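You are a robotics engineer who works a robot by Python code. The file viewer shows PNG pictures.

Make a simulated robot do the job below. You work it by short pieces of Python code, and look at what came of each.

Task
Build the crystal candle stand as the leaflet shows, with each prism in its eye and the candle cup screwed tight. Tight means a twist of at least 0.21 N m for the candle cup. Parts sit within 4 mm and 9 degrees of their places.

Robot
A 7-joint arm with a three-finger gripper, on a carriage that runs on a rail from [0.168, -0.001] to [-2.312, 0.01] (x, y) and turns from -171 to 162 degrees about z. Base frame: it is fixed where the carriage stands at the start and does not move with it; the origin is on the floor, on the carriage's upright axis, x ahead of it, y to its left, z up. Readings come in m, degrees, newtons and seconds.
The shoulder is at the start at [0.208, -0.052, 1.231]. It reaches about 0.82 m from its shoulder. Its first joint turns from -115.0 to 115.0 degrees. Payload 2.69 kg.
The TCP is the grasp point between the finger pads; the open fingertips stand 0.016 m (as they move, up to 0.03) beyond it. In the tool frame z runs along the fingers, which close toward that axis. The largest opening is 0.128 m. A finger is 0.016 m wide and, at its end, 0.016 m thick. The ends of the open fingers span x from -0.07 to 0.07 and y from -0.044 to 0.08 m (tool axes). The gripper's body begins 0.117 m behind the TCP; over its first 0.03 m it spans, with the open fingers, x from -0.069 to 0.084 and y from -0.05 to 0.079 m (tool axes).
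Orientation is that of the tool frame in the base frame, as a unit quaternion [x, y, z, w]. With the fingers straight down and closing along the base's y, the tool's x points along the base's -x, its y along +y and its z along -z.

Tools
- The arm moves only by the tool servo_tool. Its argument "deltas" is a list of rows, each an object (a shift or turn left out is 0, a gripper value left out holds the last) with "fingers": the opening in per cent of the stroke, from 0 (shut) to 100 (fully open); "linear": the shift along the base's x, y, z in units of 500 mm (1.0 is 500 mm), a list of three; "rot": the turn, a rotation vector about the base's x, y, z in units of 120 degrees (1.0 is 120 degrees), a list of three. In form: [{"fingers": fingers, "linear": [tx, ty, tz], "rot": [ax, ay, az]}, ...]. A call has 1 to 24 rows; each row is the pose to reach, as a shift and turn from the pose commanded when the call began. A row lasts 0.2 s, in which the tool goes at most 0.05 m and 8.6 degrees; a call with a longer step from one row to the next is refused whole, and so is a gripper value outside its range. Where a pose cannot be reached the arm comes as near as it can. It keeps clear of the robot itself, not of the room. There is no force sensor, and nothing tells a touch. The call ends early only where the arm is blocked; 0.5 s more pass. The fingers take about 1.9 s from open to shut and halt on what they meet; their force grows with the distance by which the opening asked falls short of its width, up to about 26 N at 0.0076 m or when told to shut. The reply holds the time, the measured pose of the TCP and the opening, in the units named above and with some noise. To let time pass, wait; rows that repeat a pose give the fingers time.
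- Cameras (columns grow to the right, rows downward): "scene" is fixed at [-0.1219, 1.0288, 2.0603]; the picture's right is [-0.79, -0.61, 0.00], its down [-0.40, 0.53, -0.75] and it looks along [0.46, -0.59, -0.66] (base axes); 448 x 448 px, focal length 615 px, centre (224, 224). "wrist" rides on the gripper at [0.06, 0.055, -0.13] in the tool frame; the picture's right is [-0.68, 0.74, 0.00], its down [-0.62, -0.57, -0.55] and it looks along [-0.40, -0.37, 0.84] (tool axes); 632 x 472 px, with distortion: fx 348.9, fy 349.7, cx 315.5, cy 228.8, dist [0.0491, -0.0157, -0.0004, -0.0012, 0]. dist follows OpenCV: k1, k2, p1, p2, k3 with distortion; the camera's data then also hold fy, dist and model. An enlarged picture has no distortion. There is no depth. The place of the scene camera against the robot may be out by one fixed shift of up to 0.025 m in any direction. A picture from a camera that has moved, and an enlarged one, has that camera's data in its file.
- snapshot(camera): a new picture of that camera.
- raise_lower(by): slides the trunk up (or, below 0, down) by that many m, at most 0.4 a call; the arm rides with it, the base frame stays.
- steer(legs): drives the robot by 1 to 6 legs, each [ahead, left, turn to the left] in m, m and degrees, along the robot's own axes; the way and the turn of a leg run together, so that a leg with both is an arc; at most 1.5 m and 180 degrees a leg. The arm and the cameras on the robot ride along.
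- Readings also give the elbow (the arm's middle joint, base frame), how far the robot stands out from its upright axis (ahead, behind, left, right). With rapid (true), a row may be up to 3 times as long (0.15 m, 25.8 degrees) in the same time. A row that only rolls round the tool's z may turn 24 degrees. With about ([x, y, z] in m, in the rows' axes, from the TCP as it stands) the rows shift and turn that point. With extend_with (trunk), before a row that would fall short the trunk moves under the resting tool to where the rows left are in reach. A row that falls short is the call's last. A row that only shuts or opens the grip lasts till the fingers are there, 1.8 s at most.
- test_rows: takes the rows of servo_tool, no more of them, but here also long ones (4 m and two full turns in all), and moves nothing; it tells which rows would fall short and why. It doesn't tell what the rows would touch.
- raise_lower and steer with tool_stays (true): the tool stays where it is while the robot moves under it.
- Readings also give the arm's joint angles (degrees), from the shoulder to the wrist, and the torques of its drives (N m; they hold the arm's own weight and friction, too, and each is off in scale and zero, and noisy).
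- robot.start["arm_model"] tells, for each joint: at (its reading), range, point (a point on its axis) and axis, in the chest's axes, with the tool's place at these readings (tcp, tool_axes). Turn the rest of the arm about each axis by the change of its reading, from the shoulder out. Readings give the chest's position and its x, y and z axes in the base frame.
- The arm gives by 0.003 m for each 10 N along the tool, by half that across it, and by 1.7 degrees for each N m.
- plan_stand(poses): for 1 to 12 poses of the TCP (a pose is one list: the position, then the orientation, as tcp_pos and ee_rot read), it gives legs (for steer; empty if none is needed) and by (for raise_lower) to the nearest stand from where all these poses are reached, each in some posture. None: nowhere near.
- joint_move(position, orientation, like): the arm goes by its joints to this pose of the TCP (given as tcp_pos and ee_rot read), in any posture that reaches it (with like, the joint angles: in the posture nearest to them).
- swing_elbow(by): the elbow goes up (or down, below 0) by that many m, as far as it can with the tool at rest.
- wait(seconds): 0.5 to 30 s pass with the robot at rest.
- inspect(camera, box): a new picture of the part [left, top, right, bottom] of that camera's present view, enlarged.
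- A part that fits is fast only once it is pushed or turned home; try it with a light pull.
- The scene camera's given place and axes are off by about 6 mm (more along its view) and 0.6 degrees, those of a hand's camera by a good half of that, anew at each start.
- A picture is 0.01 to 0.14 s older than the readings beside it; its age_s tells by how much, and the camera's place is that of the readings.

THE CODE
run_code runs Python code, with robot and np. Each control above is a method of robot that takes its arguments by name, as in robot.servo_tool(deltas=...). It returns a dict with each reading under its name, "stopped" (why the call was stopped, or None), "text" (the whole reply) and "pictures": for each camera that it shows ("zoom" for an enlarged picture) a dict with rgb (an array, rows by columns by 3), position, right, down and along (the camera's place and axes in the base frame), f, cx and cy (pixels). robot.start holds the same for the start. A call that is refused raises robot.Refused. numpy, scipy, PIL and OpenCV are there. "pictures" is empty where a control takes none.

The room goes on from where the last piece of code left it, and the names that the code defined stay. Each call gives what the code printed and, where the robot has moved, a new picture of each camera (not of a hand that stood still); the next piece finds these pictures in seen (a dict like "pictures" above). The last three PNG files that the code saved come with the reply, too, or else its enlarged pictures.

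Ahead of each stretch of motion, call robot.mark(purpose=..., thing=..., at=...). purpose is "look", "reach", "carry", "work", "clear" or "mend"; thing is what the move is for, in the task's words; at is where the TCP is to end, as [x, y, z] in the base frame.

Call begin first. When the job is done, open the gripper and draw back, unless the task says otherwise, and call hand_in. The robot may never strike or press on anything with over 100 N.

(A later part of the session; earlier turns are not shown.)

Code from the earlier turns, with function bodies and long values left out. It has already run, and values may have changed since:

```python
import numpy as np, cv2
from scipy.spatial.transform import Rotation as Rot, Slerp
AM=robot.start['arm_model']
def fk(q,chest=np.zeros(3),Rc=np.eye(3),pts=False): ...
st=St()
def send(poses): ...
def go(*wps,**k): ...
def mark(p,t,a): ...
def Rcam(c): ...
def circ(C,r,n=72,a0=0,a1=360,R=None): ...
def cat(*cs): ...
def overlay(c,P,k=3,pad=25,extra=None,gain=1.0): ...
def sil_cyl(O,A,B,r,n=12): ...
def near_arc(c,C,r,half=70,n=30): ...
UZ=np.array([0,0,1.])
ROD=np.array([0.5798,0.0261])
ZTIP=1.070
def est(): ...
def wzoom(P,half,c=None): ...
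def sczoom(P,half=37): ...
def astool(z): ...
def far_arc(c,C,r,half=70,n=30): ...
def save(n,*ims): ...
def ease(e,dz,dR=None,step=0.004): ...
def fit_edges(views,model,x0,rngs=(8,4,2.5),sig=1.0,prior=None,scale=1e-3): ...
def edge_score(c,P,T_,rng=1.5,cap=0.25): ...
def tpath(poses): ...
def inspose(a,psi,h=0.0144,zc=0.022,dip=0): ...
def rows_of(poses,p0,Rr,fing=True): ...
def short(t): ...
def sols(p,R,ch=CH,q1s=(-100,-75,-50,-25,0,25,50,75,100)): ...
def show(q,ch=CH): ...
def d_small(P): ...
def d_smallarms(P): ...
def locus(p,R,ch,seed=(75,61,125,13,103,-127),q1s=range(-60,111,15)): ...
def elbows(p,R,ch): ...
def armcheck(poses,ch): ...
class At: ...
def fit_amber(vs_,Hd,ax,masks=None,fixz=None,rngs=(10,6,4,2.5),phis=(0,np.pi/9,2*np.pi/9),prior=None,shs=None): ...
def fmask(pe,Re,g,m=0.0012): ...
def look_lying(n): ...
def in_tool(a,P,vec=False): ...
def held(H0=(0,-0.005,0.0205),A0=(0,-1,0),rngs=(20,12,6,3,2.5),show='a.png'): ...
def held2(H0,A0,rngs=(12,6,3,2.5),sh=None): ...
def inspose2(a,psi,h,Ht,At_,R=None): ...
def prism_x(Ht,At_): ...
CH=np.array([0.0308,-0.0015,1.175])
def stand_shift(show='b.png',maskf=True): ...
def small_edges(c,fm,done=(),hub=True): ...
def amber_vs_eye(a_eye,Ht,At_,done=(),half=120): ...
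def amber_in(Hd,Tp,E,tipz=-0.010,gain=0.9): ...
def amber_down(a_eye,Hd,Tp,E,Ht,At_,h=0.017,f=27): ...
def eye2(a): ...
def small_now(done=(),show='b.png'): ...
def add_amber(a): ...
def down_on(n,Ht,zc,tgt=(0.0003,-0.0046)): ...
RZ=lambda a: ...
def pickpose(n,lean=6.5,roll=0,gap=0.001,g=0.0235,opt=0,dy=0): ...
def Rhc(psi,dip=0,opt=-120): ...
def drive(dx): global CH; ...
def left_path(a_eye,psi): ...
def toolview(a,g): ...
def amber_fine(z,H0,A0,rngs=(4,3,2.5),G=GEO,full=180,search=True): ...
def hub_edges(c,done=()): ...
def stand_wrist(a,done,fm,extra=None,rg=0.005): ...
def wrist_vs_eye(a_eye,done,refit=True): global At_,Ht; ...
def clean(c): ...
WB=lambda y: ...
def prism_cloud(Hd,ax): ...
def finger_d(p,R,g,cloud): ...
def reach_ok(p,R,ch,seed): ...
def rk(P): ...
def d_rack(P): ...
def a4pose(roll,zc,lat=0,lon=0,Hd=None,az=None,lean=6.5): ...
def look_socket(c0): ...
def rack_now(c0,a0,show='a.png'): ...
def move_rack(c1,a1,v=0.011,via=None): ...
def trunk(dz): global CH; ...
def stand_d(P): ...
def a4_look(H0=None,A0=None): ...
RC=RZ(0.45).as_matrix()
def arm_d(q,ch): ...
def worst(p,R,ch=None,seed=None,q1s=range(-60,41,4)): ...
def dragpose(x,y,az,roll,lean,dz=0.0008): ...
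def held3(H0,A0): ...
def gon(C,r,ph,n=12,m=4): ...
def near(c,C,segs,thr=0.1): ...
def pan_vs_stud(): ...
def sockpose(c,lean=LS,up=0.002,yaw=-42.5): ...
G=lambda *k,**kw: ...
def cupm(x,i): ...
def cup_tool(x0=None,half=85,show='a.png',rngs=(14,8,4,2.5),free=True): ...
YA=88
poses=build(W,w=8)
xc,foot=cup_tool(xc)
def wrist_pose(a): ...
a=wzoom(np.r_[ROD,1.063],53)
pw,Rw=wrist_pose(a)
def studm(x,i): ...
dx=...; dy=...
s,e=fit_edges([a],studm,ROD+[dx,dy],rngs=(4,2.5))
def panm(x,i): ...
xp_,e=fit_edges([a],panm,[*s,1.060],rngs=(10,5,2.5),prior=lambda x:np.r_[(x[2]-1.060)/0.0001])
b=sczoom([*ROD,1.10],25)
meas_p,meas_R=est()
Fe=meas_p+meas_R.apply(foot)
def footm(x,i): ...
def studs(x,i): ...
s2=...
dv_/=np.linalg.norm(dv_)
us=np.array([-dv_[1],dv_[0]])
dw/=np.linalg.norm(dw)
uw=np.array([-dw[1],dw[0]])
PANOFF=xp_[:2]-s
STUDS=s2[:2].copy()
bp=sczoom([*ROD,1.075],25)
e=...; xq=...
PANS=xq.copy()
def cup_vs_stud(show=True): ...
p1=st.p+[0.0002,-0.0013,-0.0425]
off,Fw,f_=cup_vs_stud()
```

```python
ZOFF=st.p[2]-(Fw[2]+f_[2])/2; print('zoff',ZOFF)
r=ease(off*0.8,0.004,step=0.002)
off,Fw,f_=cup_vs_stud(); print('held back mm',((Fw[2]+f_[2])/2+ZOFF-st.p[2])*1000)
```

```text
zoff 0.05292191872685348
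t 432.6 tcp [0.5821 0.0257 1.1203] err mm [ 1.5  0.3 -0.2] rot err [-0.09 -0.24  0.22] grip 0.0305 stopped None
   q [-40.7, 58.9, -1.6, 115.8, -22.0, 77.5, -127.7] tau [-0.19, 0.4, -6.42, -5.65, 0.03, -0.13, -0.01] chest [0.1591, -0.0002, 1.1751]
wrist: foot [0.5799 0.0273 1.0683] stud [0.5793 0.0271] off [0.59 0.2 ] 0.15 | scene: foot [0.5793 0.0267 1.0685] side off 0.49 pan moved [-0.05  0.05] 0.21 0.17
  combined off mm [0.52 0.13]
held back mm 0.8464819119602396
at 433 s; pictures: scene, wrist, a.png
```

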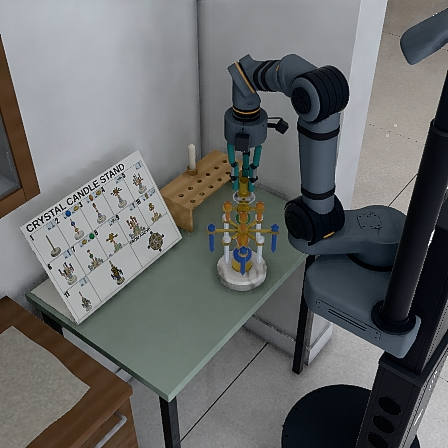

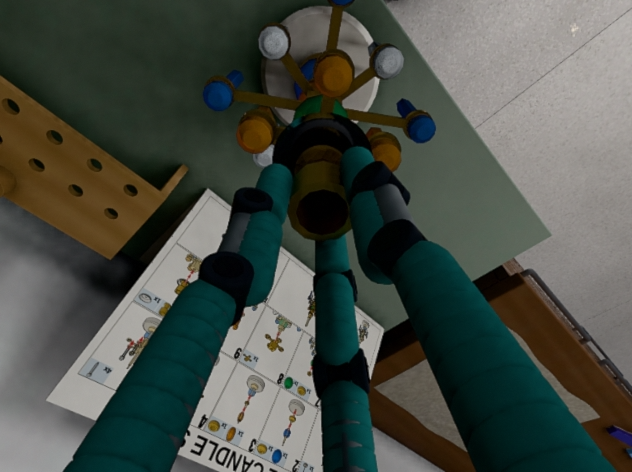

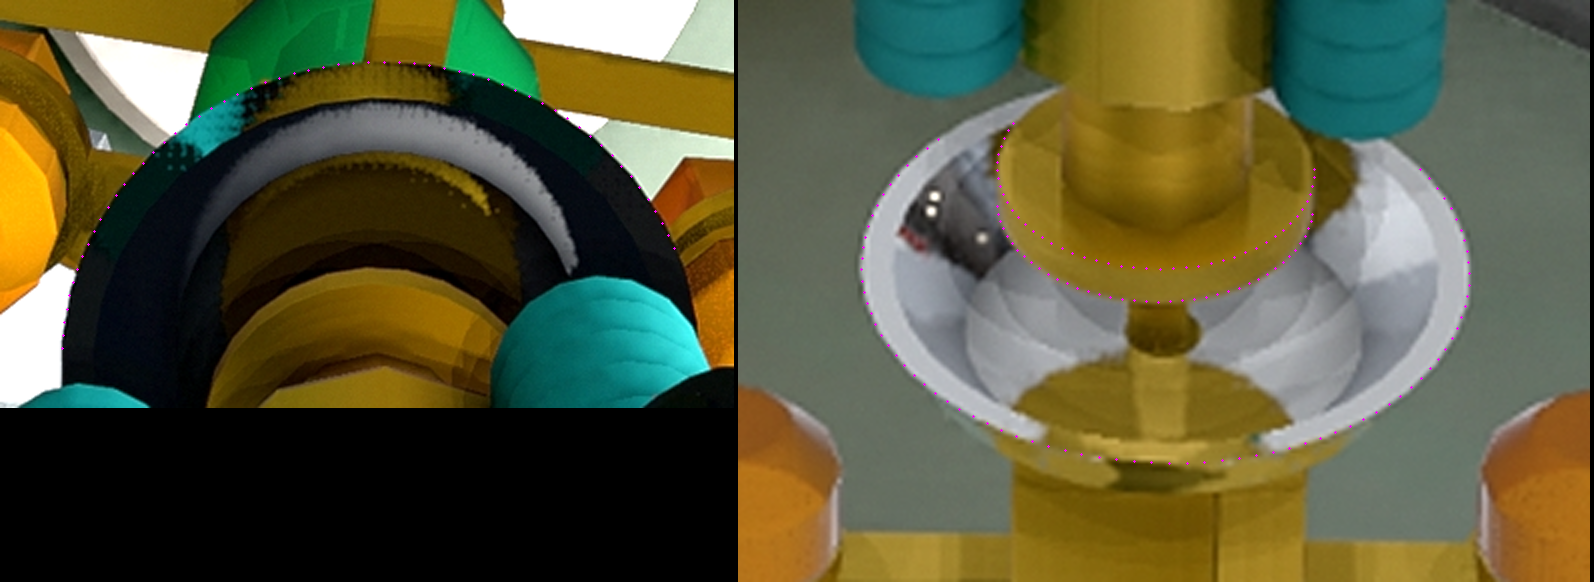

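```python
r=send([(st.p+[-0.0002,0,-0.0015],st.R,st.f),(st.p+[-0.0003,0,-0.003],st.R,st.f)])
off,Fw,f_=cup_vs_stud(); print('held back mm',((Fw[2]+f_[2])/2+ZOFF-st.p[2])*1000)
def jac(q=None):
    q=np.array(st.last['joint angles'] if q is None else q,float); t,Rt,Pp=fk(q,CH,RC,pts=True); J=[]
    for i in range(7):
        d=np.zeros(7); d[i]=0.01; t2,R2=fk(q+d,CH,RC); J.append(np.r_[(t2-t),Rot.from_matrix(R2@Rt.T).as_rotvec()]/np.radians(0.01))
    return np.array(J)
print(jac().round(3))
```

```text
t 433.3 tcp [0.5818 0.0253 1.1168] err mm [ 1.5 -0.1 -0.7] rot err [-0.09 -0.24  0.22] grip 0.0305 stopped None
   q [-40.7, 59.1, -1.4, 116.4, -21.5, 76.4, -127.4] tau [-0.4, 0.42, -6.81, -5.49, 0.04, -0.04, -0.04] chest [0.1592, -0.0002, 1.1751]
wrist: foot [0.5801 0.0263 1.0641] stud [0.5795 0.0262] off [0.64 0.08] 0.18 | scene: foot [0.5798 0.0258 1.0643] side off 0.37 pan moved [-0.05  0.05] 0.24 0.16
  combined off mm [ 0.51 -0.06]
held back mm -0.4068884348364943
[[ 0.024 -0.361  0.     0.    -0.    -1.   ]
 [-0.079 -0.243  0.     0.    -0.    -1.   ]
 [-0.056  0.018 -0.255  0.308  0.951 -0.   ]
 [-0.33   0.107 -0.227  0.308  0.951 -0.   ]
 [ 0.078  0.241 -0.     0.862 -0.279 -0.423]
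 [-0.187  0.154 -0.001  0.552  0.668 -0.499]
 [ 0.     0.     0.     0.004 -0.002 -1.   ]]
at 433 s; pictures: scene, wrist, a.png
```

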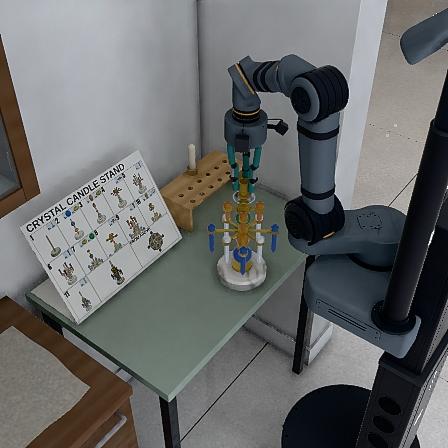

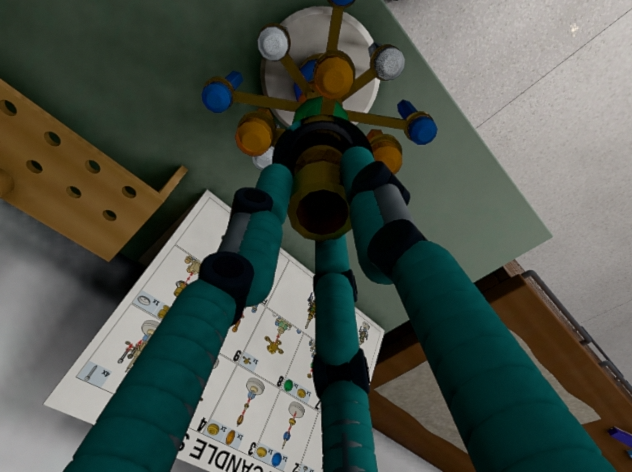

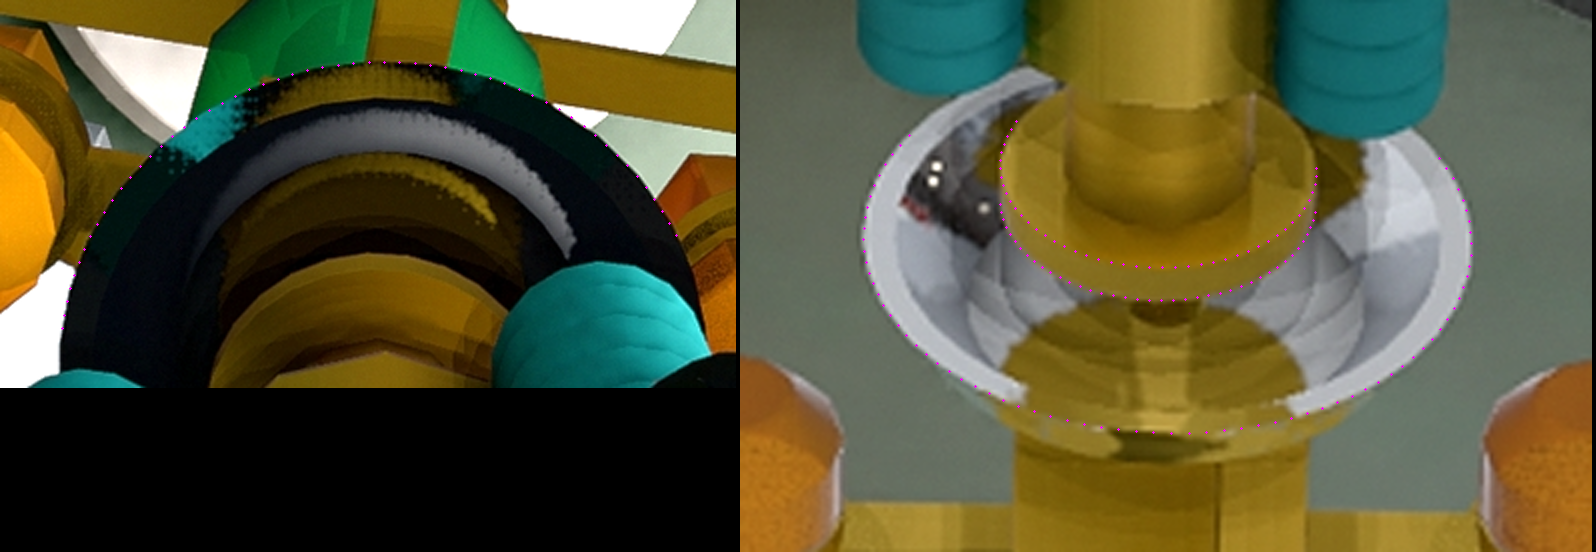

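```python
r=send([(st.p+[-0.0002,0,-0.002],st.R,st.f),(st.p+[-0.0003,0,-0.004],st.R,st.f)])
off,Fw,f_=cup_vs_stud(); print('held back mm',((Fw[2]+f_[2])/2+ZOFF-st.p[2])*1000)
```

```text
t 434.2 tcp [0.5824 0.0258 1.1144] err mm [2.4 0.4 0.9] rot err [-0.17 -0.32  0.22] grip 0.0305 stopped None
   q [-41.0, 59.3, -1.3, 117.2, -21.2, 75.2, -127.0] tau [0.27, 0.76, -6.88, -5.31, 0.04, -0.1, -0.08] chest [0.1591, -0.0002, 1.1751]
wrist: foot [0.5806 0.0278 1.0608] stud [0.5803 0.0271] off [0.33 0.7 ] 0.17 | scene: foot [0.5792 0.0268 1.0608] side off 0.51 pan moved [-0.08  0.06] 0.26 0.13
  combined off mm [0.23 0.6 ]
held back mm 0.2252391499302231
at 434 s; pictures: scene, wrist, a.png
```

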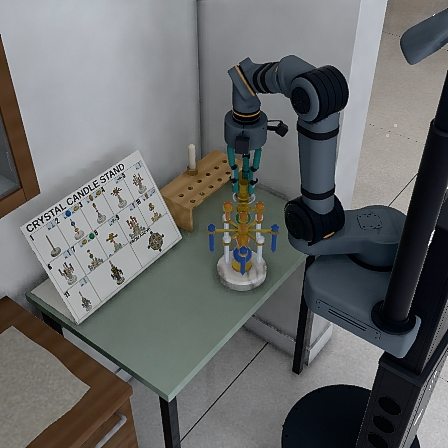

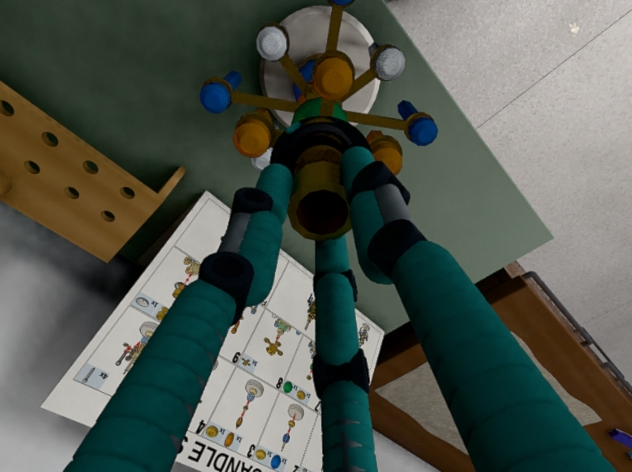

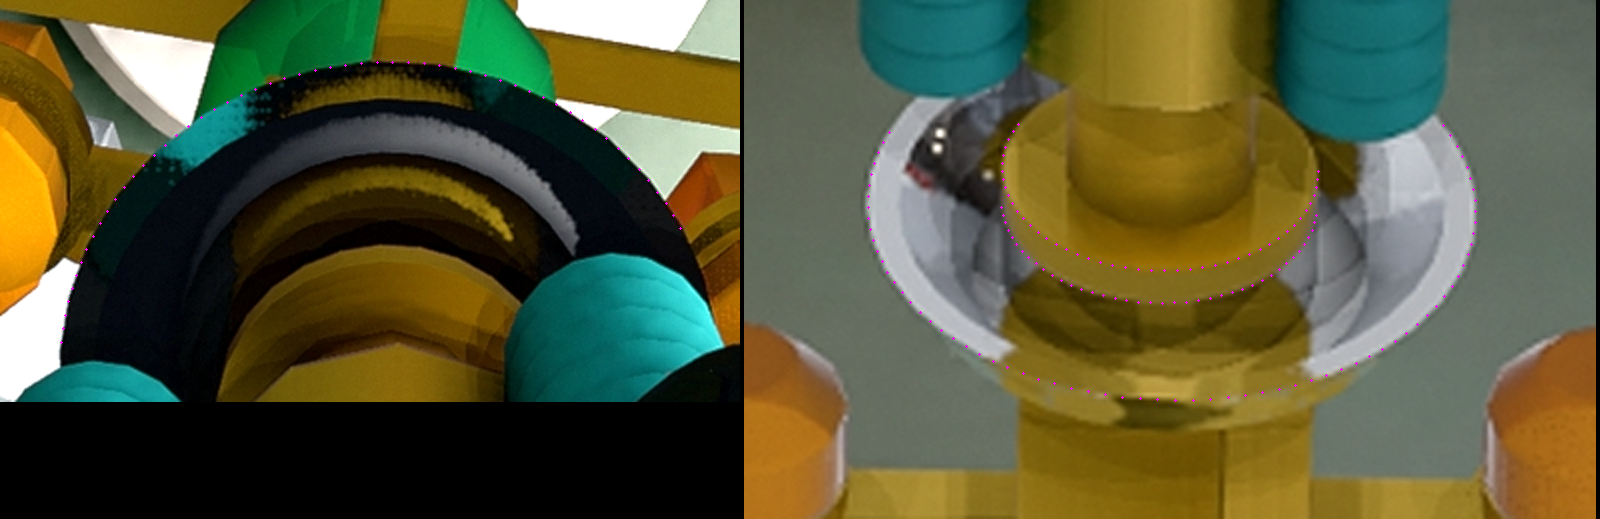

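```python
r=send([(st.p+[-0.0002,-0.0003,-0.0017],st.R,st.f),(st.p+[-0.0004,-0.0005,-0.0035],st.R,st.f)])
off,Fw,f_=cup_vs_stud(); print('held back mm',((Fw[2]+f_[2])/2+ZOFF-st.p[2])*1000)
```

```text
t 434.9 tcp [0.5803 0.0247 1.1109] err mm [ 0.7 -0.2  0.9] rot err [-0.09 -0.24  0.22] grip 0.0305 stopped None
   q [-40.9, 59.4, -1.1, 117.6, -20.9, 74.5, -126.9] tau [-0.44, 0.5, -6.99, -5.64, 0.04, -0.08, 0.0] chest [0.1591, -0.0003, 1.1751]
wrist: foot [0.5792 0.0269 1.0584] stud [0.5794 0.0268] off [-0.26  0.03] 0.15 | scene: foot [0.5786 0.0263 1.0587] side off -0.27 pan moved [-0.08  0.07] 0.2 0.13
  combined off mm [-0.3  -0.01]
held back mm 1.477084028726816
at 435 s; pictures: scene, wrist, a.png
```

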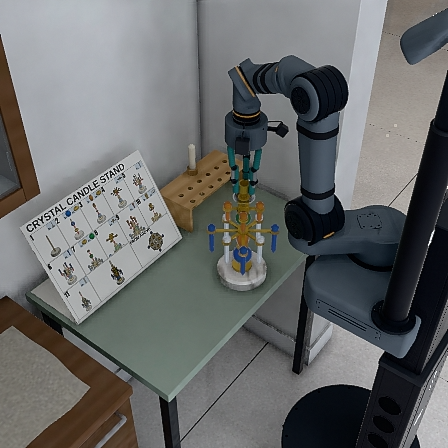

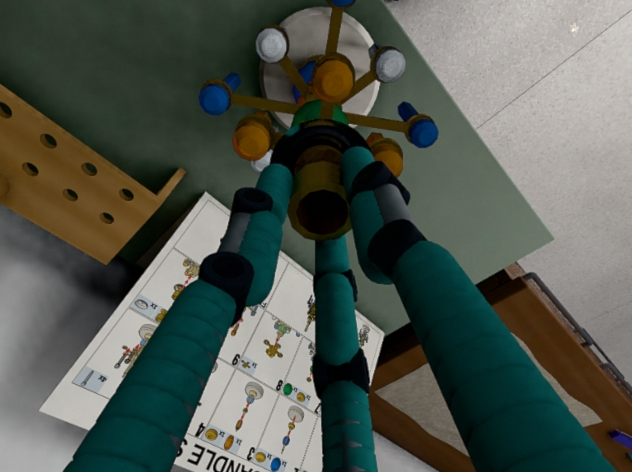

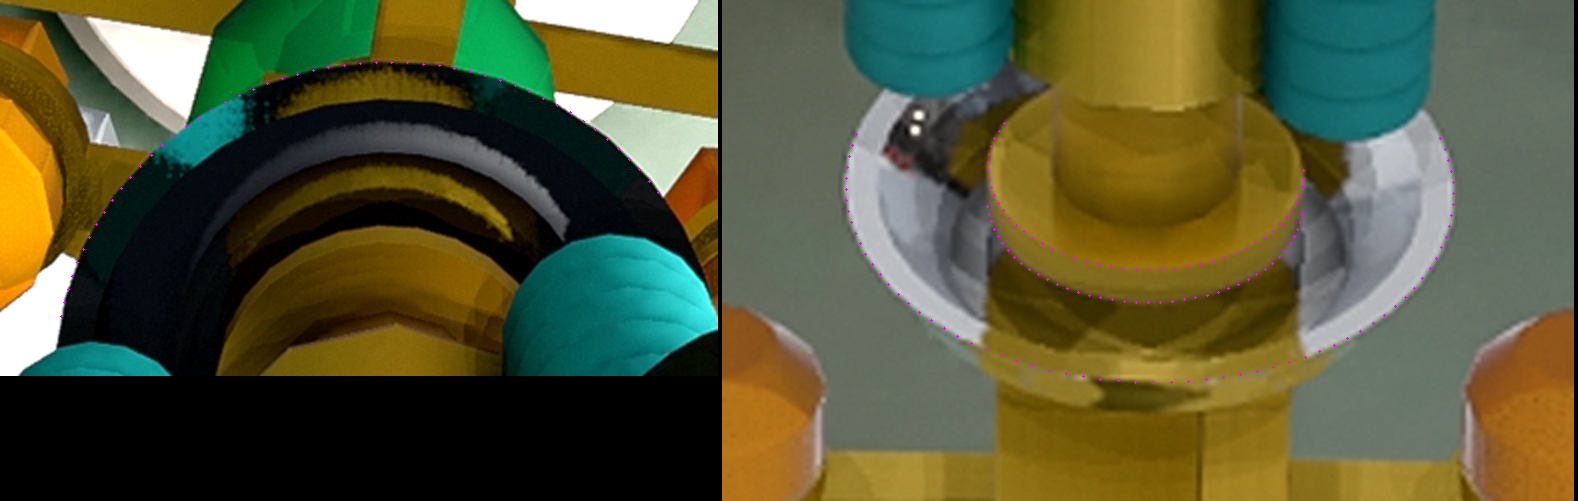

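```python
r=send([(st.p+[0.0001,0,-0.0015],st.R,st.f),(st.p+[0.0002,0,-0.003],st.R,st.f)])
off,Fw,f_=cup_vs_stud(); print('held back mm',((Fw[2]+f_[2])/2+ZOFF-st.p[2])*1000)
```

```text
t 435.5 tcp [0.5813 0.0252 1.1094] err mm [1.5 0.3 2.4] rot err [-0.17 -0.32  0.22] grip 0.0305 stopped None
   q [-41.0, 59.4, -0.9, 117.8, -20.8, 74.1, -126.6] tau [-0.84, 0.22, -5.09, -3.36, 0.19, 0.23, 0.0] chest [0.1588, -0.0003, 1.1753]
wrist: foot [0.58   0.0266 1.0575] stud [0.5798 0.0266] off [0.17 0.01] 0.17 | scene: foot [0.579  0.0262 1.0572] side off -0.05 pan moved [-0.19  0.06] 0.23 0.15
  combined off mm [ 0.12 -0.04]
held back mm 3.310691814360611
at 436 s; pictures: scene, wrist, a.png
```

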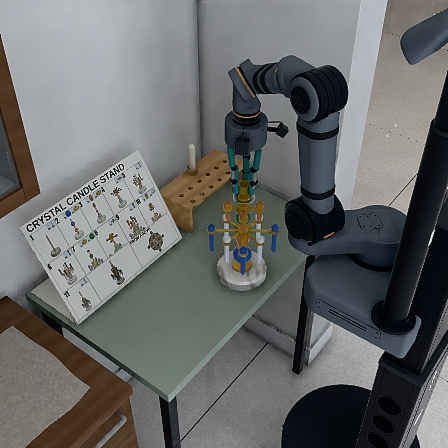

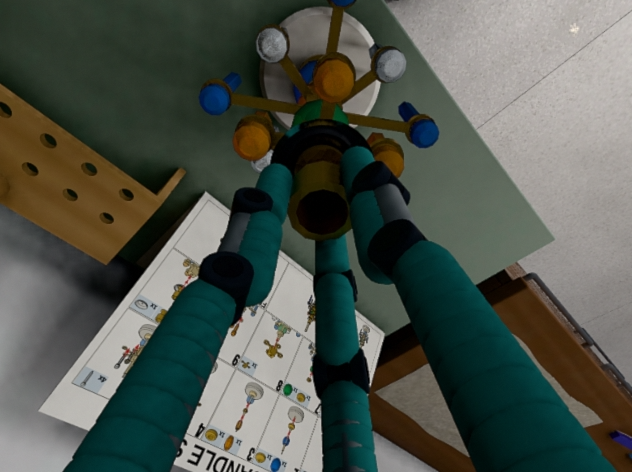

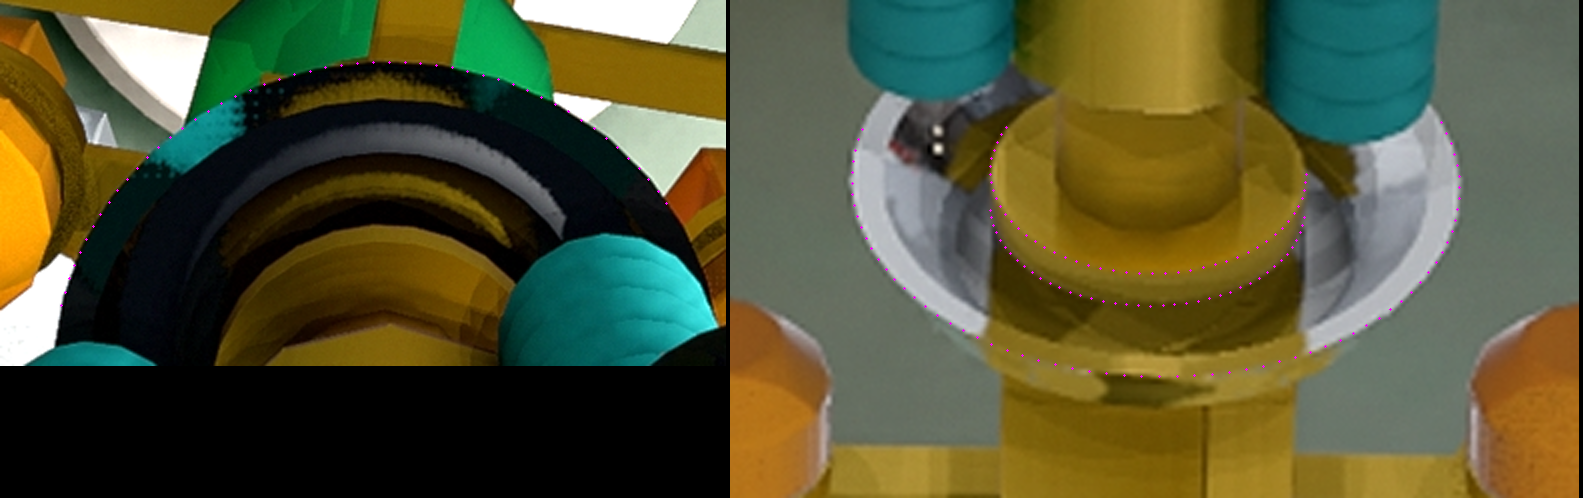

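```python
ECC=np.array([-0.00012,0.00068,0])
st.yaw=float(YA)
def screw(dyaw,dz=0.0,step=18.0,shift=(0,0),ecc=None,ramp=True):
    ecc=ECC if ecc is None else ecc
    n=int(np.ceil(abs(dyaw)/step+(1 if ramp and abs(dyaw)>step else 0))); k=np.arange(n)+0.5; sp=np.minimum(1,np.minimum(k,n-k)/1.0) if ramp else np.ones(n); u=np.cumsum(sp)/sp.sum()
    C=st.p+st.R.apply(ecc); R0_=st.R; poses=[]
    for s_ in u:
        R=RZ(dyaw*s_)*R0_; poses.append((C-R.apply(ecc)+np.r_[np.array(shift)*s_,dz*s_],R,st.f))
    r=send(poses); st.yaw+=dyaw; return r
print(RZ(90).as_rotvec())
mark('work','candle cup',st.p-[0,0,0.004])
r=screw(-144)
off,Fw,f_=cup_vs_stud(); print('held back mm',((Fw[2]+f_[2])/2+ZOFF-st.p[2])*1000)
```

```text
[0.     0.     1.5708]
t 437.7 tcp [0.5792 0.0263 1.1098] err mm [0.7 1.6 2.8] rot err [0.11 0.2  0.46] grip 0.0305 stopped None
   q [-50.1, 70.9, 3.6, 112.4, -21.2, 75.7, 14.1] tau [0.49, 1.53, -5.67, -3.41, -0.93, 0.13, 0.0] chest [0.1592, 0.0001, 1.1751]
wrist: foot [0.5795 0.0253 1.0569] stud [0.5795 0.0254] off [ 0.01 -0.03] 0.23 | scene: foot [0.5793 0.0257 1.0564] side off -0.08 pan moved [-0.21  0.05] 0.19 0.19
  combined off mm [0.02 0.08]
held back mm 2.5680543780508547
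at 438 s; pictures: scene, wrist, a.png
```

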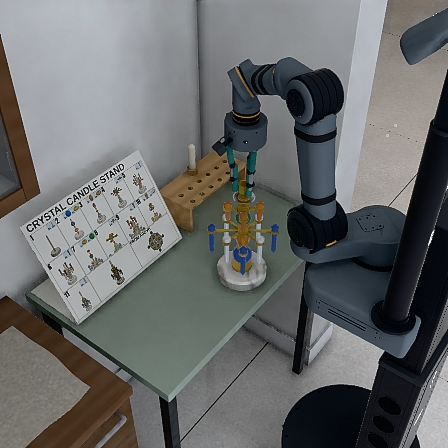

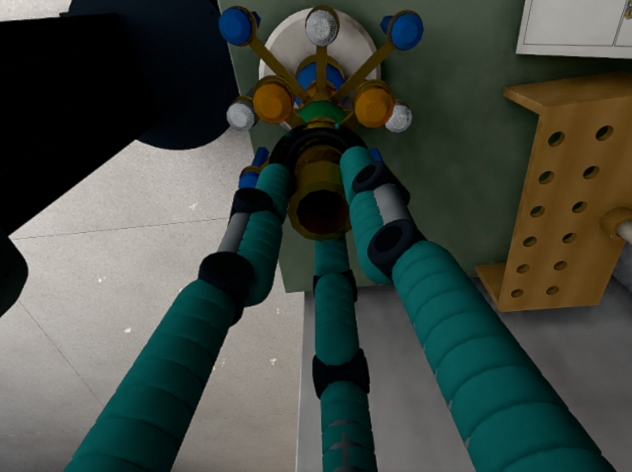

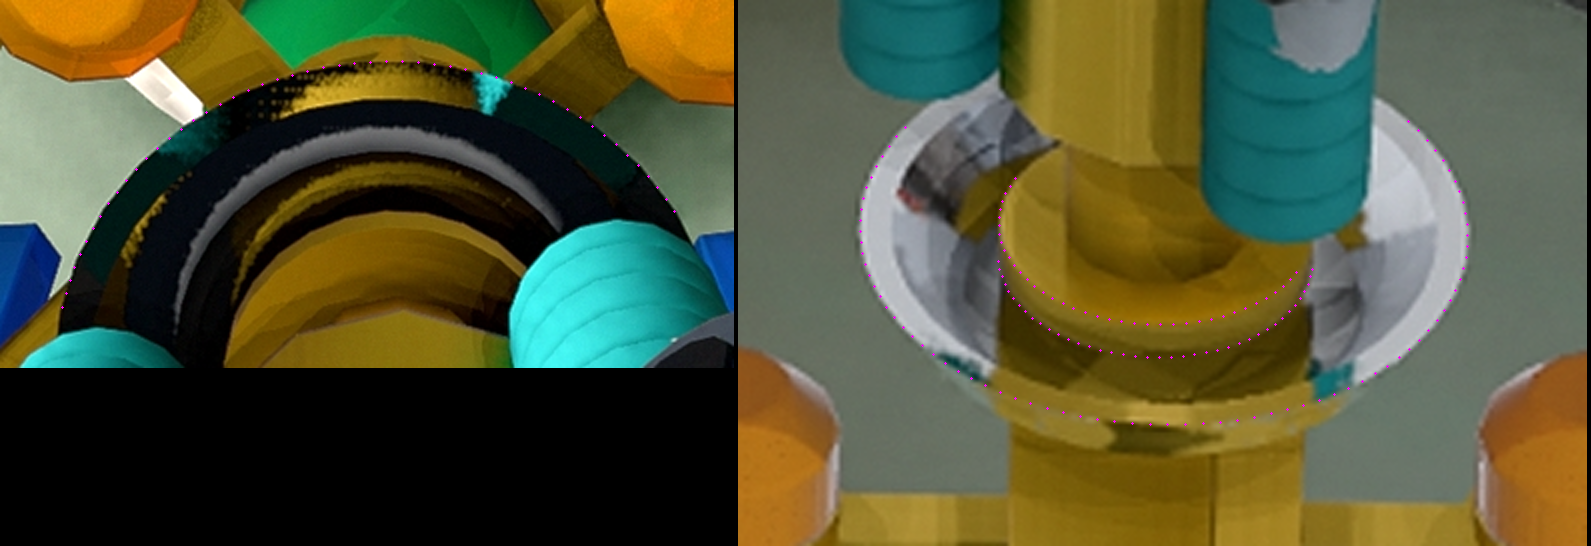

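```python
def frames(q):
    R=np.eye(3);t=np.zeros(3);out=[]
    for i in range(7):
        p=np.array(AM['point'][i]);a=np.array(AM['axis'][i]);a=a/np.linalg.norm(a)
        P=R@p+t; A=R@a
        Ri=Rot.from_rotvec(a*np.radians(q[i]-AM['at'][i])).as_matrix()
        t=R@(p-Ri@p)+t;R=R@Ri; out.append((P,A,R.copy()))
    return out
def greg(q):
    F=frames(q); Y=np.zeros((7,28)); z=np.array([0,0,1.0])
    for l in range(7):
        for j in range(l+1):
            Y[j,4*l]=np.cross(F[j][1],F[l][0]-F[j][0])@z
            for k in range(3): Y[j,4*l+1+k]=np.cross(F[j][1],F[l][2][:,k])@z
    return Y
LQ=np.array([l[5] for l in st.log]); LT=np.array([l[6] for l in st.log]); LTt=np.array([l[7] for l in st.log]); use=LTt<435.2
YY=np.array([greg(q) for q in LQ]); GM=[]
for j in range(7):
    A=np.c_[YY[:,j,:],np.ones(len(LQ))]; w=use*np.where(LTt>429,3.0,1.0)
    for it in range(6):
        c=np.linalg.lstsq(np.vstack([A*w[:,None],np.eye(29)*1e-3]),np.r_[LT[:,j]*w,np.zeros(29)],rcond=None)[0]; res=LT[:,j]-A@c; sd=1.48*np.median(np.abs(res[use])); w=use*np.where(LTt>429,2.0,1.0)/np.sqrt(1+(res/(2*sd))**2)
    GM.append(c); print(j+1,'sd',round(sd,3),'recent',res[-9:].round(2))
SD=np.array([0.4,0.4,0.4,0.25,0.08,0.08,0.04])
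def force(r=None,pr=True):
    r=r or st.last; q=np.array(r['joint angles']); Y=greg(q); d=np.array(r['joint torques'])-np.array([np.r_[Y[j],1]@GM[j] for j in range(7)])
    J=jac(q); Jp=J[:,:3]+np.cross(J[:,3:],[0,0,-0.04]); A=np.c_[Jp,J[:,5]]
    F=np.linalg.lstsq(A/SD[:,None],d/SD,rcond=None)[0]
    if pr: print('hand pushes N',F[:3].round(1),'twist cw',round(-F[3],3),'dtau',d.round(2))
    return F
for l in st.log[-5:]: force({'joint angles':l[5],'joint torques':l[6]})
print(len(LQ))
def cup_z(show=None):
    b=sczoom([*ROD,1.075],25); pw,Rw=est(); fm2=fmask(pw,Rw,st.last['grip_width'],0.002); Z0=CZ[-1][1]
    def m0(x):
        C=np.r_[STUDS+us*x[0],x[1]]; return cat(near_arc(b,C+UZ*0.004,0.015,115,60),near_arc(b,C,0.015,70,30))
    ok=np.array([fm2(b,p,None) for p in m0([0,Z0])[0]]); m=lambda x,i: tuple(q[ok] for q in m0(x))
    _,dz=max((edge_score(b,*m([0,Z0+dz],0),1.5,0.3),dz) for dz in np.arange(-0.002,0.0006,0.0002))
    x,e=fit_edges([b],m,[0,Z0+dz],rngs=(4,2.5))
    ok3=np.array([fm2(b,p,None) for p in near_arc(b,PANS,0.0289,130,80)[0]]); pm2=lambda x,i: tuple(q[ok3] for q in near_arc(b,np.r_[x[:2],PANS[2]],0.0289,130,80))
    p2,e3=fit_edges([b],pm2,PANS[:2],rngs=(6,4,2.5))
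    print('foot z',x[1].round(5),'side',round(x[0]*1000,2),round(e,2),'pan moved',((p2-PANS[:2])*1000).round(2))
    if show: save(show,overlay(b,np.vstack([m(x,0)[0],pm2(p2,0)[0]]),3,pad=60,gain=1.3))
    return x[1]
CZ=[(0,1.0571)]; CZ.append((144,cup_z('a.png')))
```

```text
1 sd 0.39 recent [-0.15 -0.27 -0.13 -0.01 -0.22  0.45 -0.26 -0.66  0.67]
2 sd 0.319 recent [-0.24  0.11 -0.02 -0.03 -0.01  0.33  0.07 -0.21  1.1 ]
3 sd 0.275 recent [-0.14  0.02 -0.12  0.28 -0.09 -0.16 -0.24  1.69  1.81]
4 sd 0.255 recent [-0.18 -0.1  -0.2  -0.06  0.08  0.24 -0.11  2.15  1.97]
5 sd 0.07 recent [-0.02 -0.   -0.06  0.03  0.04  0.04  0.04  0.19 -0.96]
6 sd 0.069 recent [-0.04  0.06  0.09 -0.11 -0.01 -0.07 -0.05  0.26  0.16]
7 sd 0.038 recent [ 0.02  0.02 -0.01  0.02 -0.01 -0.05  0.03  0.03  0.03]
hand pushes N [ 0.1  0.1 -0.2] twist cw -0.017 dtau [-0.22 -0.01 -0.09  0.08  0.04 -0.01 -0.01]
hand pushes N [ 0.2  0.  -0.7] twist cw -0.042 dtau [ 0.45  0.33 -0.16  0.24  0.04 -0.07 -0.05]
hand pushes N [0.3 0.  0.3] twist cw 0.022 dtau [-0.26  0.07 -0.24 -0.11  0.04 -0.05  0.03]
hand pushes N [-0.5  0.9 -7.6] twist cw 0.017 dtau [-0.66 -0.21  1.69  2.15  0.19  0.26  0.03]
hand pushes N [-2.9 -2.5 -5.6] twist cw 0.025 dtau [ 0.67  1.1   1.81  1.97 -0.96  0.16  0.03]
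181
foot z 1.05673 side -0.08 0.19 pan moved [-0.21  0.04]
at 438 s; pictures: a.png
```

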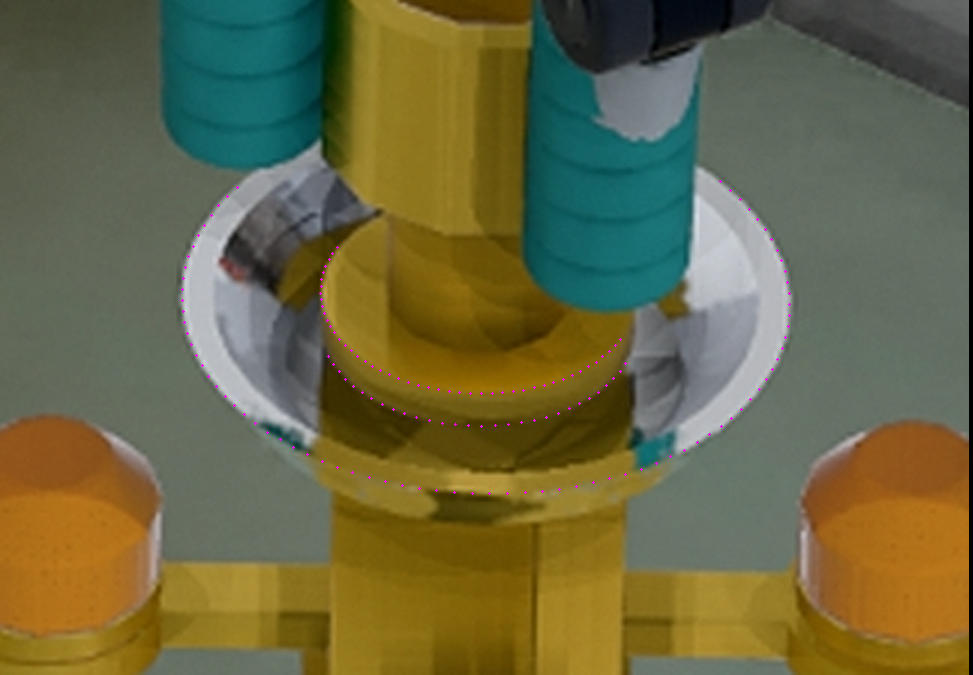

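```python
r=screw(-146,dz=0.0,step=22,shift=(0.0005,0.0005))
F=force(); CZ.append((290,cup_z('a.png'))); print(st.yaw,CZ)
```

```text
t 439.8 tcp [0.5809 0.0254 1.1092] err mm [ 0.9 -0.7  2.2] rot err [-0.04 -0.22  0.1 ] grip 0.0305 stopped None
   q [-59.9, 81.7, 8.5, 105.8, -21.7, 77.3, 158.8] tau [-0.86, -0.18, -7.72, -5.03, 0.42, -0.31, 0.06] chest [0.1595, -0.0009, 1.1756]
hand pushes N [ 2.   0.7 -5.3] twist cw 0.072 dtau [-0.68 -0.61  1.18  0.75  0.41 -0.25  0.09]
foot z 1.05626 side -0.05 0.14 pan moved [-0.07 -0.07]
-202.0 [(0, 1.0571), (144, np.float64(1.05673062068225)), (290, np.float64(1.0562555213886586))]
at 440 s; pictures: scene, wrist, a.png
```

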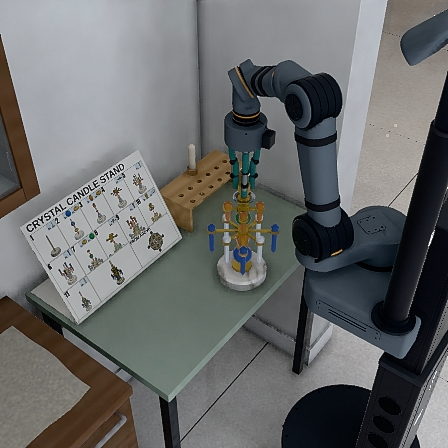

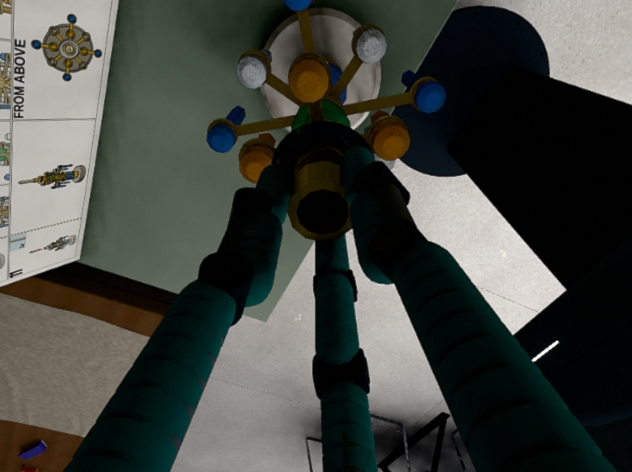

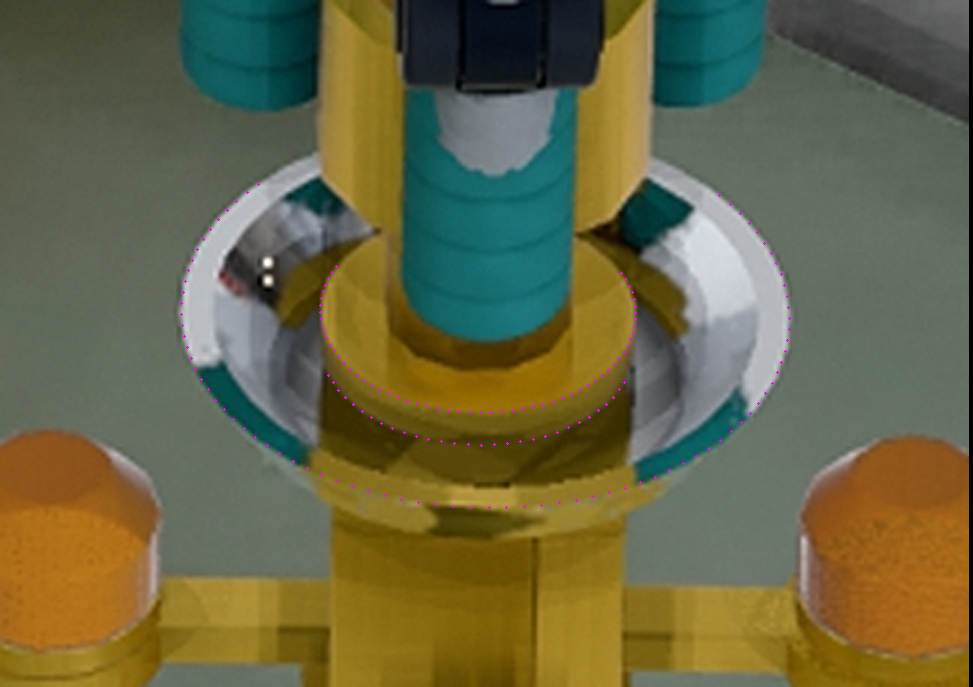

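```python
def unwind(dyaw=330,dz=0.0,shift=(0,0),f=30.0,step=23.0):
    n=int(np.ceil(abs(dyaw)/step+1)); k=np.arange(n)+0.5; sp=np.minimum(1,np.minimum(k,n-k)/1.0); u=np.cumsum(sp)/sp.sum()
    C=st.p+st.R.apply(ECC); R0_=st.R; poses=[(st.p.copy(),st.R,f)]
    for s_ in u:
        R=RZ(dyaw*s_)*R0_; poses.append((C-R.apply(ECC)+np.r_[np.array(shift)*s_,dz*s_],R,f))
    r=send(poses); st.yaw+=dyaw; return r
def cup_rel(show='a.png'):
    x,ft=cup_tool(xc,show=show,free=False); pe,Re=est()
    d=Re.apply(np.r_[x[:2]-xc[:2],0]); print('cup - grip centre (base) mm',(d[:2]*1000).round(2),'dz',round((x[2]-xc[2])*1000,2),'phase err',round(np.degrees((x[5]-xc[5])*30),2)); return d[:2],x
mark('work','candle cup',st.p)
r=unwind(330,dz=0.0016,shift=(-0.0002,0))
F=force(); d,x=cup_rel(); z=cup_z('b.png')
```

```text
t 443.8 tcp [0.581  0.0253 1.1083] err mm [ 1.  -0.6 -0.3] rot err [ 0.05 -0.15  0.2 ] grip 0.0385 stopped None
   q [-36.0, 52.7, -2.9, 120.2, -20.5, 73.6, -165.0] tau [0.28, 0.13, -6.18, -5.26, -0.05, 0.09, -0.05] chest [0.1608, -0.0013, 1.1743]
hand pushes N [-0.6 -0.  -0.6] twist cw -0.02 dtau [ 0.46 -0.3   0.25  0.36 -0.05  0.13 -0.02]
cup top in tool [0.17 0.94 4.65] tilt [ 0.   -0.01] phase 11.57 foot [ 0.17  0.94 51.05] 0.35
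cup - grip centre (base) mm [-0.08 -0.16] dz -0.71 phase err -2.42
foot z 1.05633 side -0.09 0.21 pan moved [-0.13 -0.01]
at 444 s; pictures: scene, wrist, a.png, b.png
```

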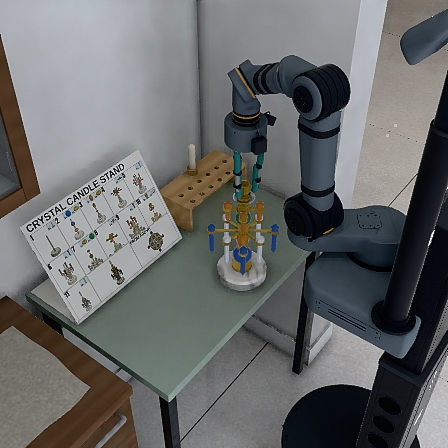

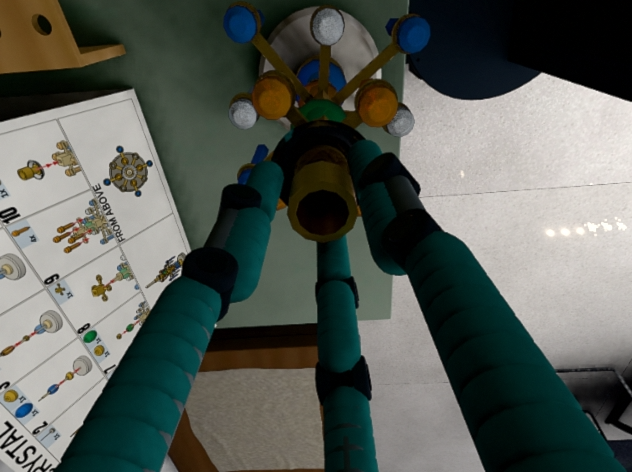

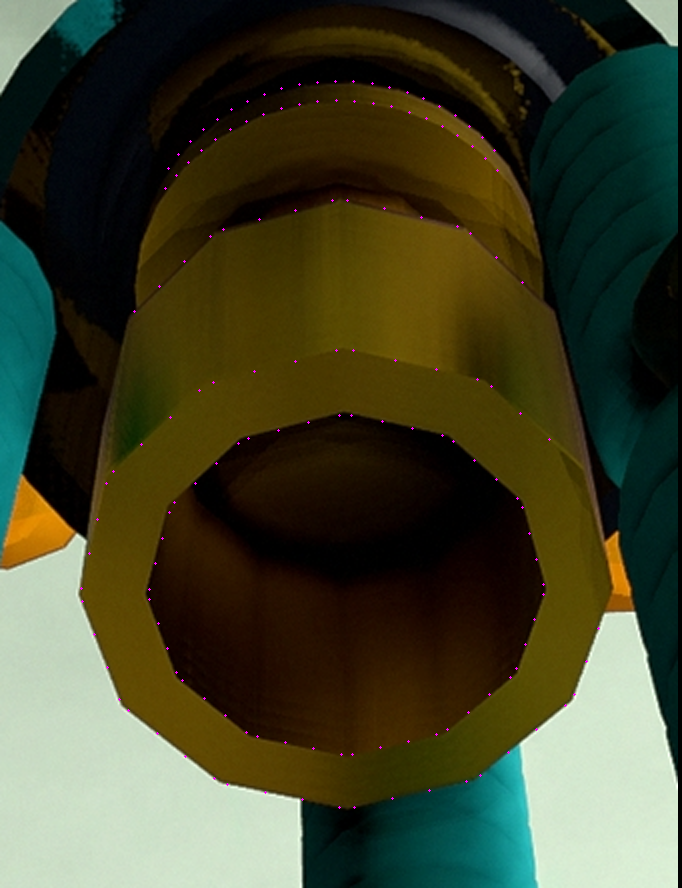

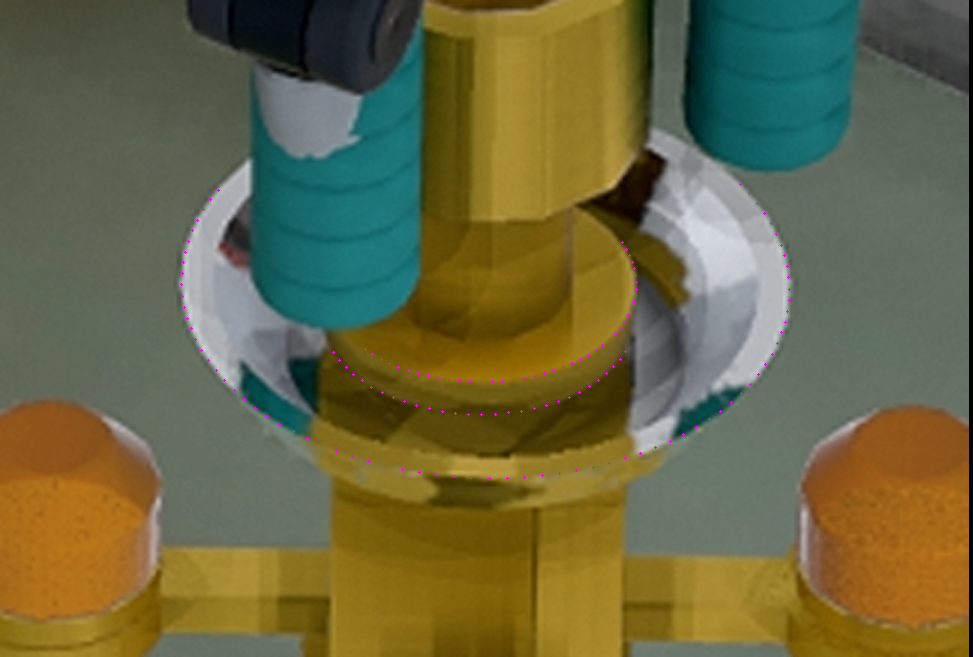

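```python
def stroke(dyaw,dz,shift=(0,0),step=22.5,close=True,pre=(0,0)):
    n=int(np.ceil(abs(dyaw)/step+1)); k=np.arange(n)+0.5; sp=np.minimum(1,np.minimum(k,n-k)/1.0); u=np.cumsum(sp)/sp.sum()
    p0=st.p+np.r_[pre,0]; C=p0+st.R.apply(ECC); R0_=st.R; poses=[]
    if close:
        if np.any(pre): poses.append((p0,st.R,st.f))
        poses.append((p0,st.R,17.5))
    for s_ in u:
        R=RZ(dyaw*s_)*R0_; poses.append((C-R.apply(ECC)+np.r_[np.array(shift)*s_,dz*s_],R,17.5))
    r=send(poses); st.yaw+=dyaw; return r
r=stroke(-330,-0.0013)
F=force(); CZ.append((CZ[-1][0]+330,cup_z('a.png'))); print(st.yaw,CZ)
```

```text
t 448.1 tcp [0.58   0.0264 1.1087] err mm [0.2 0.3 1.4] rot err [ 0.23 -0.04 -0.15] grip 0.0306 stopped None
   q [-56.4, 78.1, 6.8, 108.5, -21.3, 76.4, 159.4] tau [0.45, 0.79, -7.1, -5.4, -0.39, -0.39, 0.05] chest [0.1605, -0.001, 1.1743]
hand pushes N [ 0.4 -1.7 -4. ] twist cw 0.075 dtau [ 0.63  0.36  1.42  0.34 -0.4  -0.34  0.08]
foot z 1.05534 side -0.05 0.12 pan moved [-0.08 -0.12]
-202.0 [(0, 1.0571), (144, np.float64(1.05673062068225)), (290, np.float64(1.0562555213886586)), (620, np.float64(1.0553393415281085))]
at 448 s; pictures: scene, wrist, a.png
```

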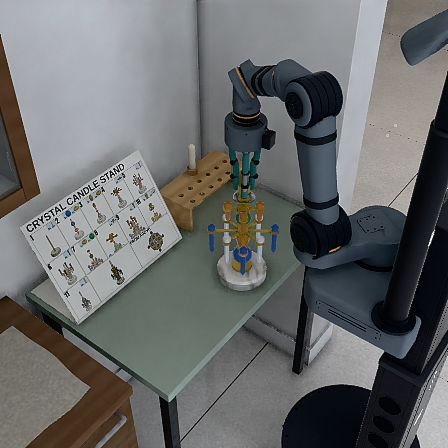

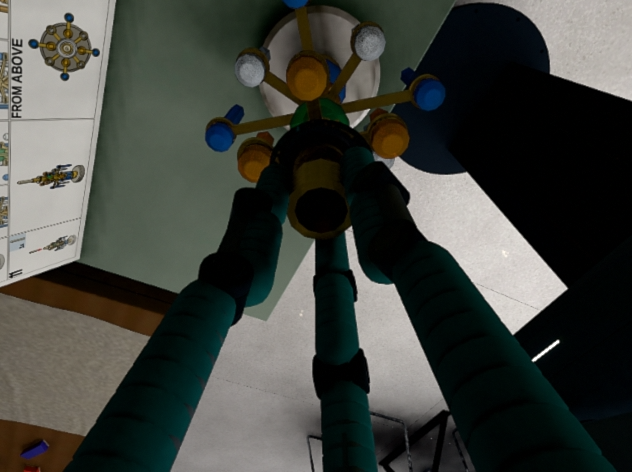

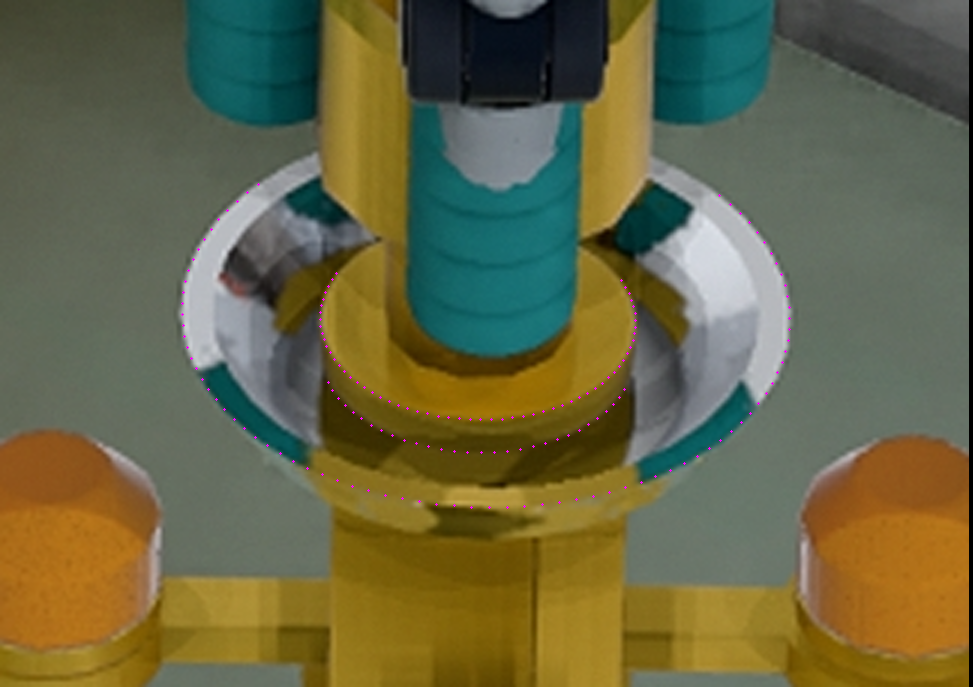

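```python
r=unwind(330,dz=0.0004)
d,x=cup_rel(None)
r=stroke(-330,-0.0013,pre=d*0.7 if np.linalg.norm(d)>0.0007 else (0,0))
F=force(); CZ.append((CZ[-1][0]+330,cup_z('a.png'))); print(st.yaw,CZ[-1])
```

```text
t 452.2 tcp [0.5799 0.0266 1.1079] err mm [-0.1  0.7  0.2] rot err [ 0.06 -0.41  0.41] grip 0.0386 stopped None
   q [-37.5, 54.9, -2.4, 119.9, -20.2, 73.3, -165.8] tau [0.07, 0.07, -5.93, -5.6, -0.05, 0.09, -0.02] chest [0.1608, -0.0012, 1.1741]
cup top in tool [0.64 1.23 4.36] tilt [-0.   -0.01] phase 12.41 foot [ 0.64  1.23 50.76] 0.33
cup - grip centre (base) mm [-0.02 -0.71] dz -1.0 phase err -1.58
t 456.6 tcp [0.581  0.0246 1.1062] err mm [ 1.2 -1.  -0.2] rot err [ 0.18 -0.27 -0.04] grip 0.0316 stopped None
   q [-57.0, 78.9, 7.1, 108.7, -21.0, 75.5, 159.5] tau [-0.69, 0.02, -8.14, -6.44, 0.49, -0.2, 0.04] chest [0.1605, -0.0016, 1.1741]
hand pushes N [ 1.9  1.  -0.4] twist cw 0.064 dtau [-0.51 -0.41  0.43 -0.71  0.48 -0.14  0.07]
foot z 1.05444 side -0.05 0.13 pan moved [-0.05 -0.09]
-202.0 (950, np.float64(1.0544442865103612))
at 457 s; pictures: scene, wrist, a.png
```

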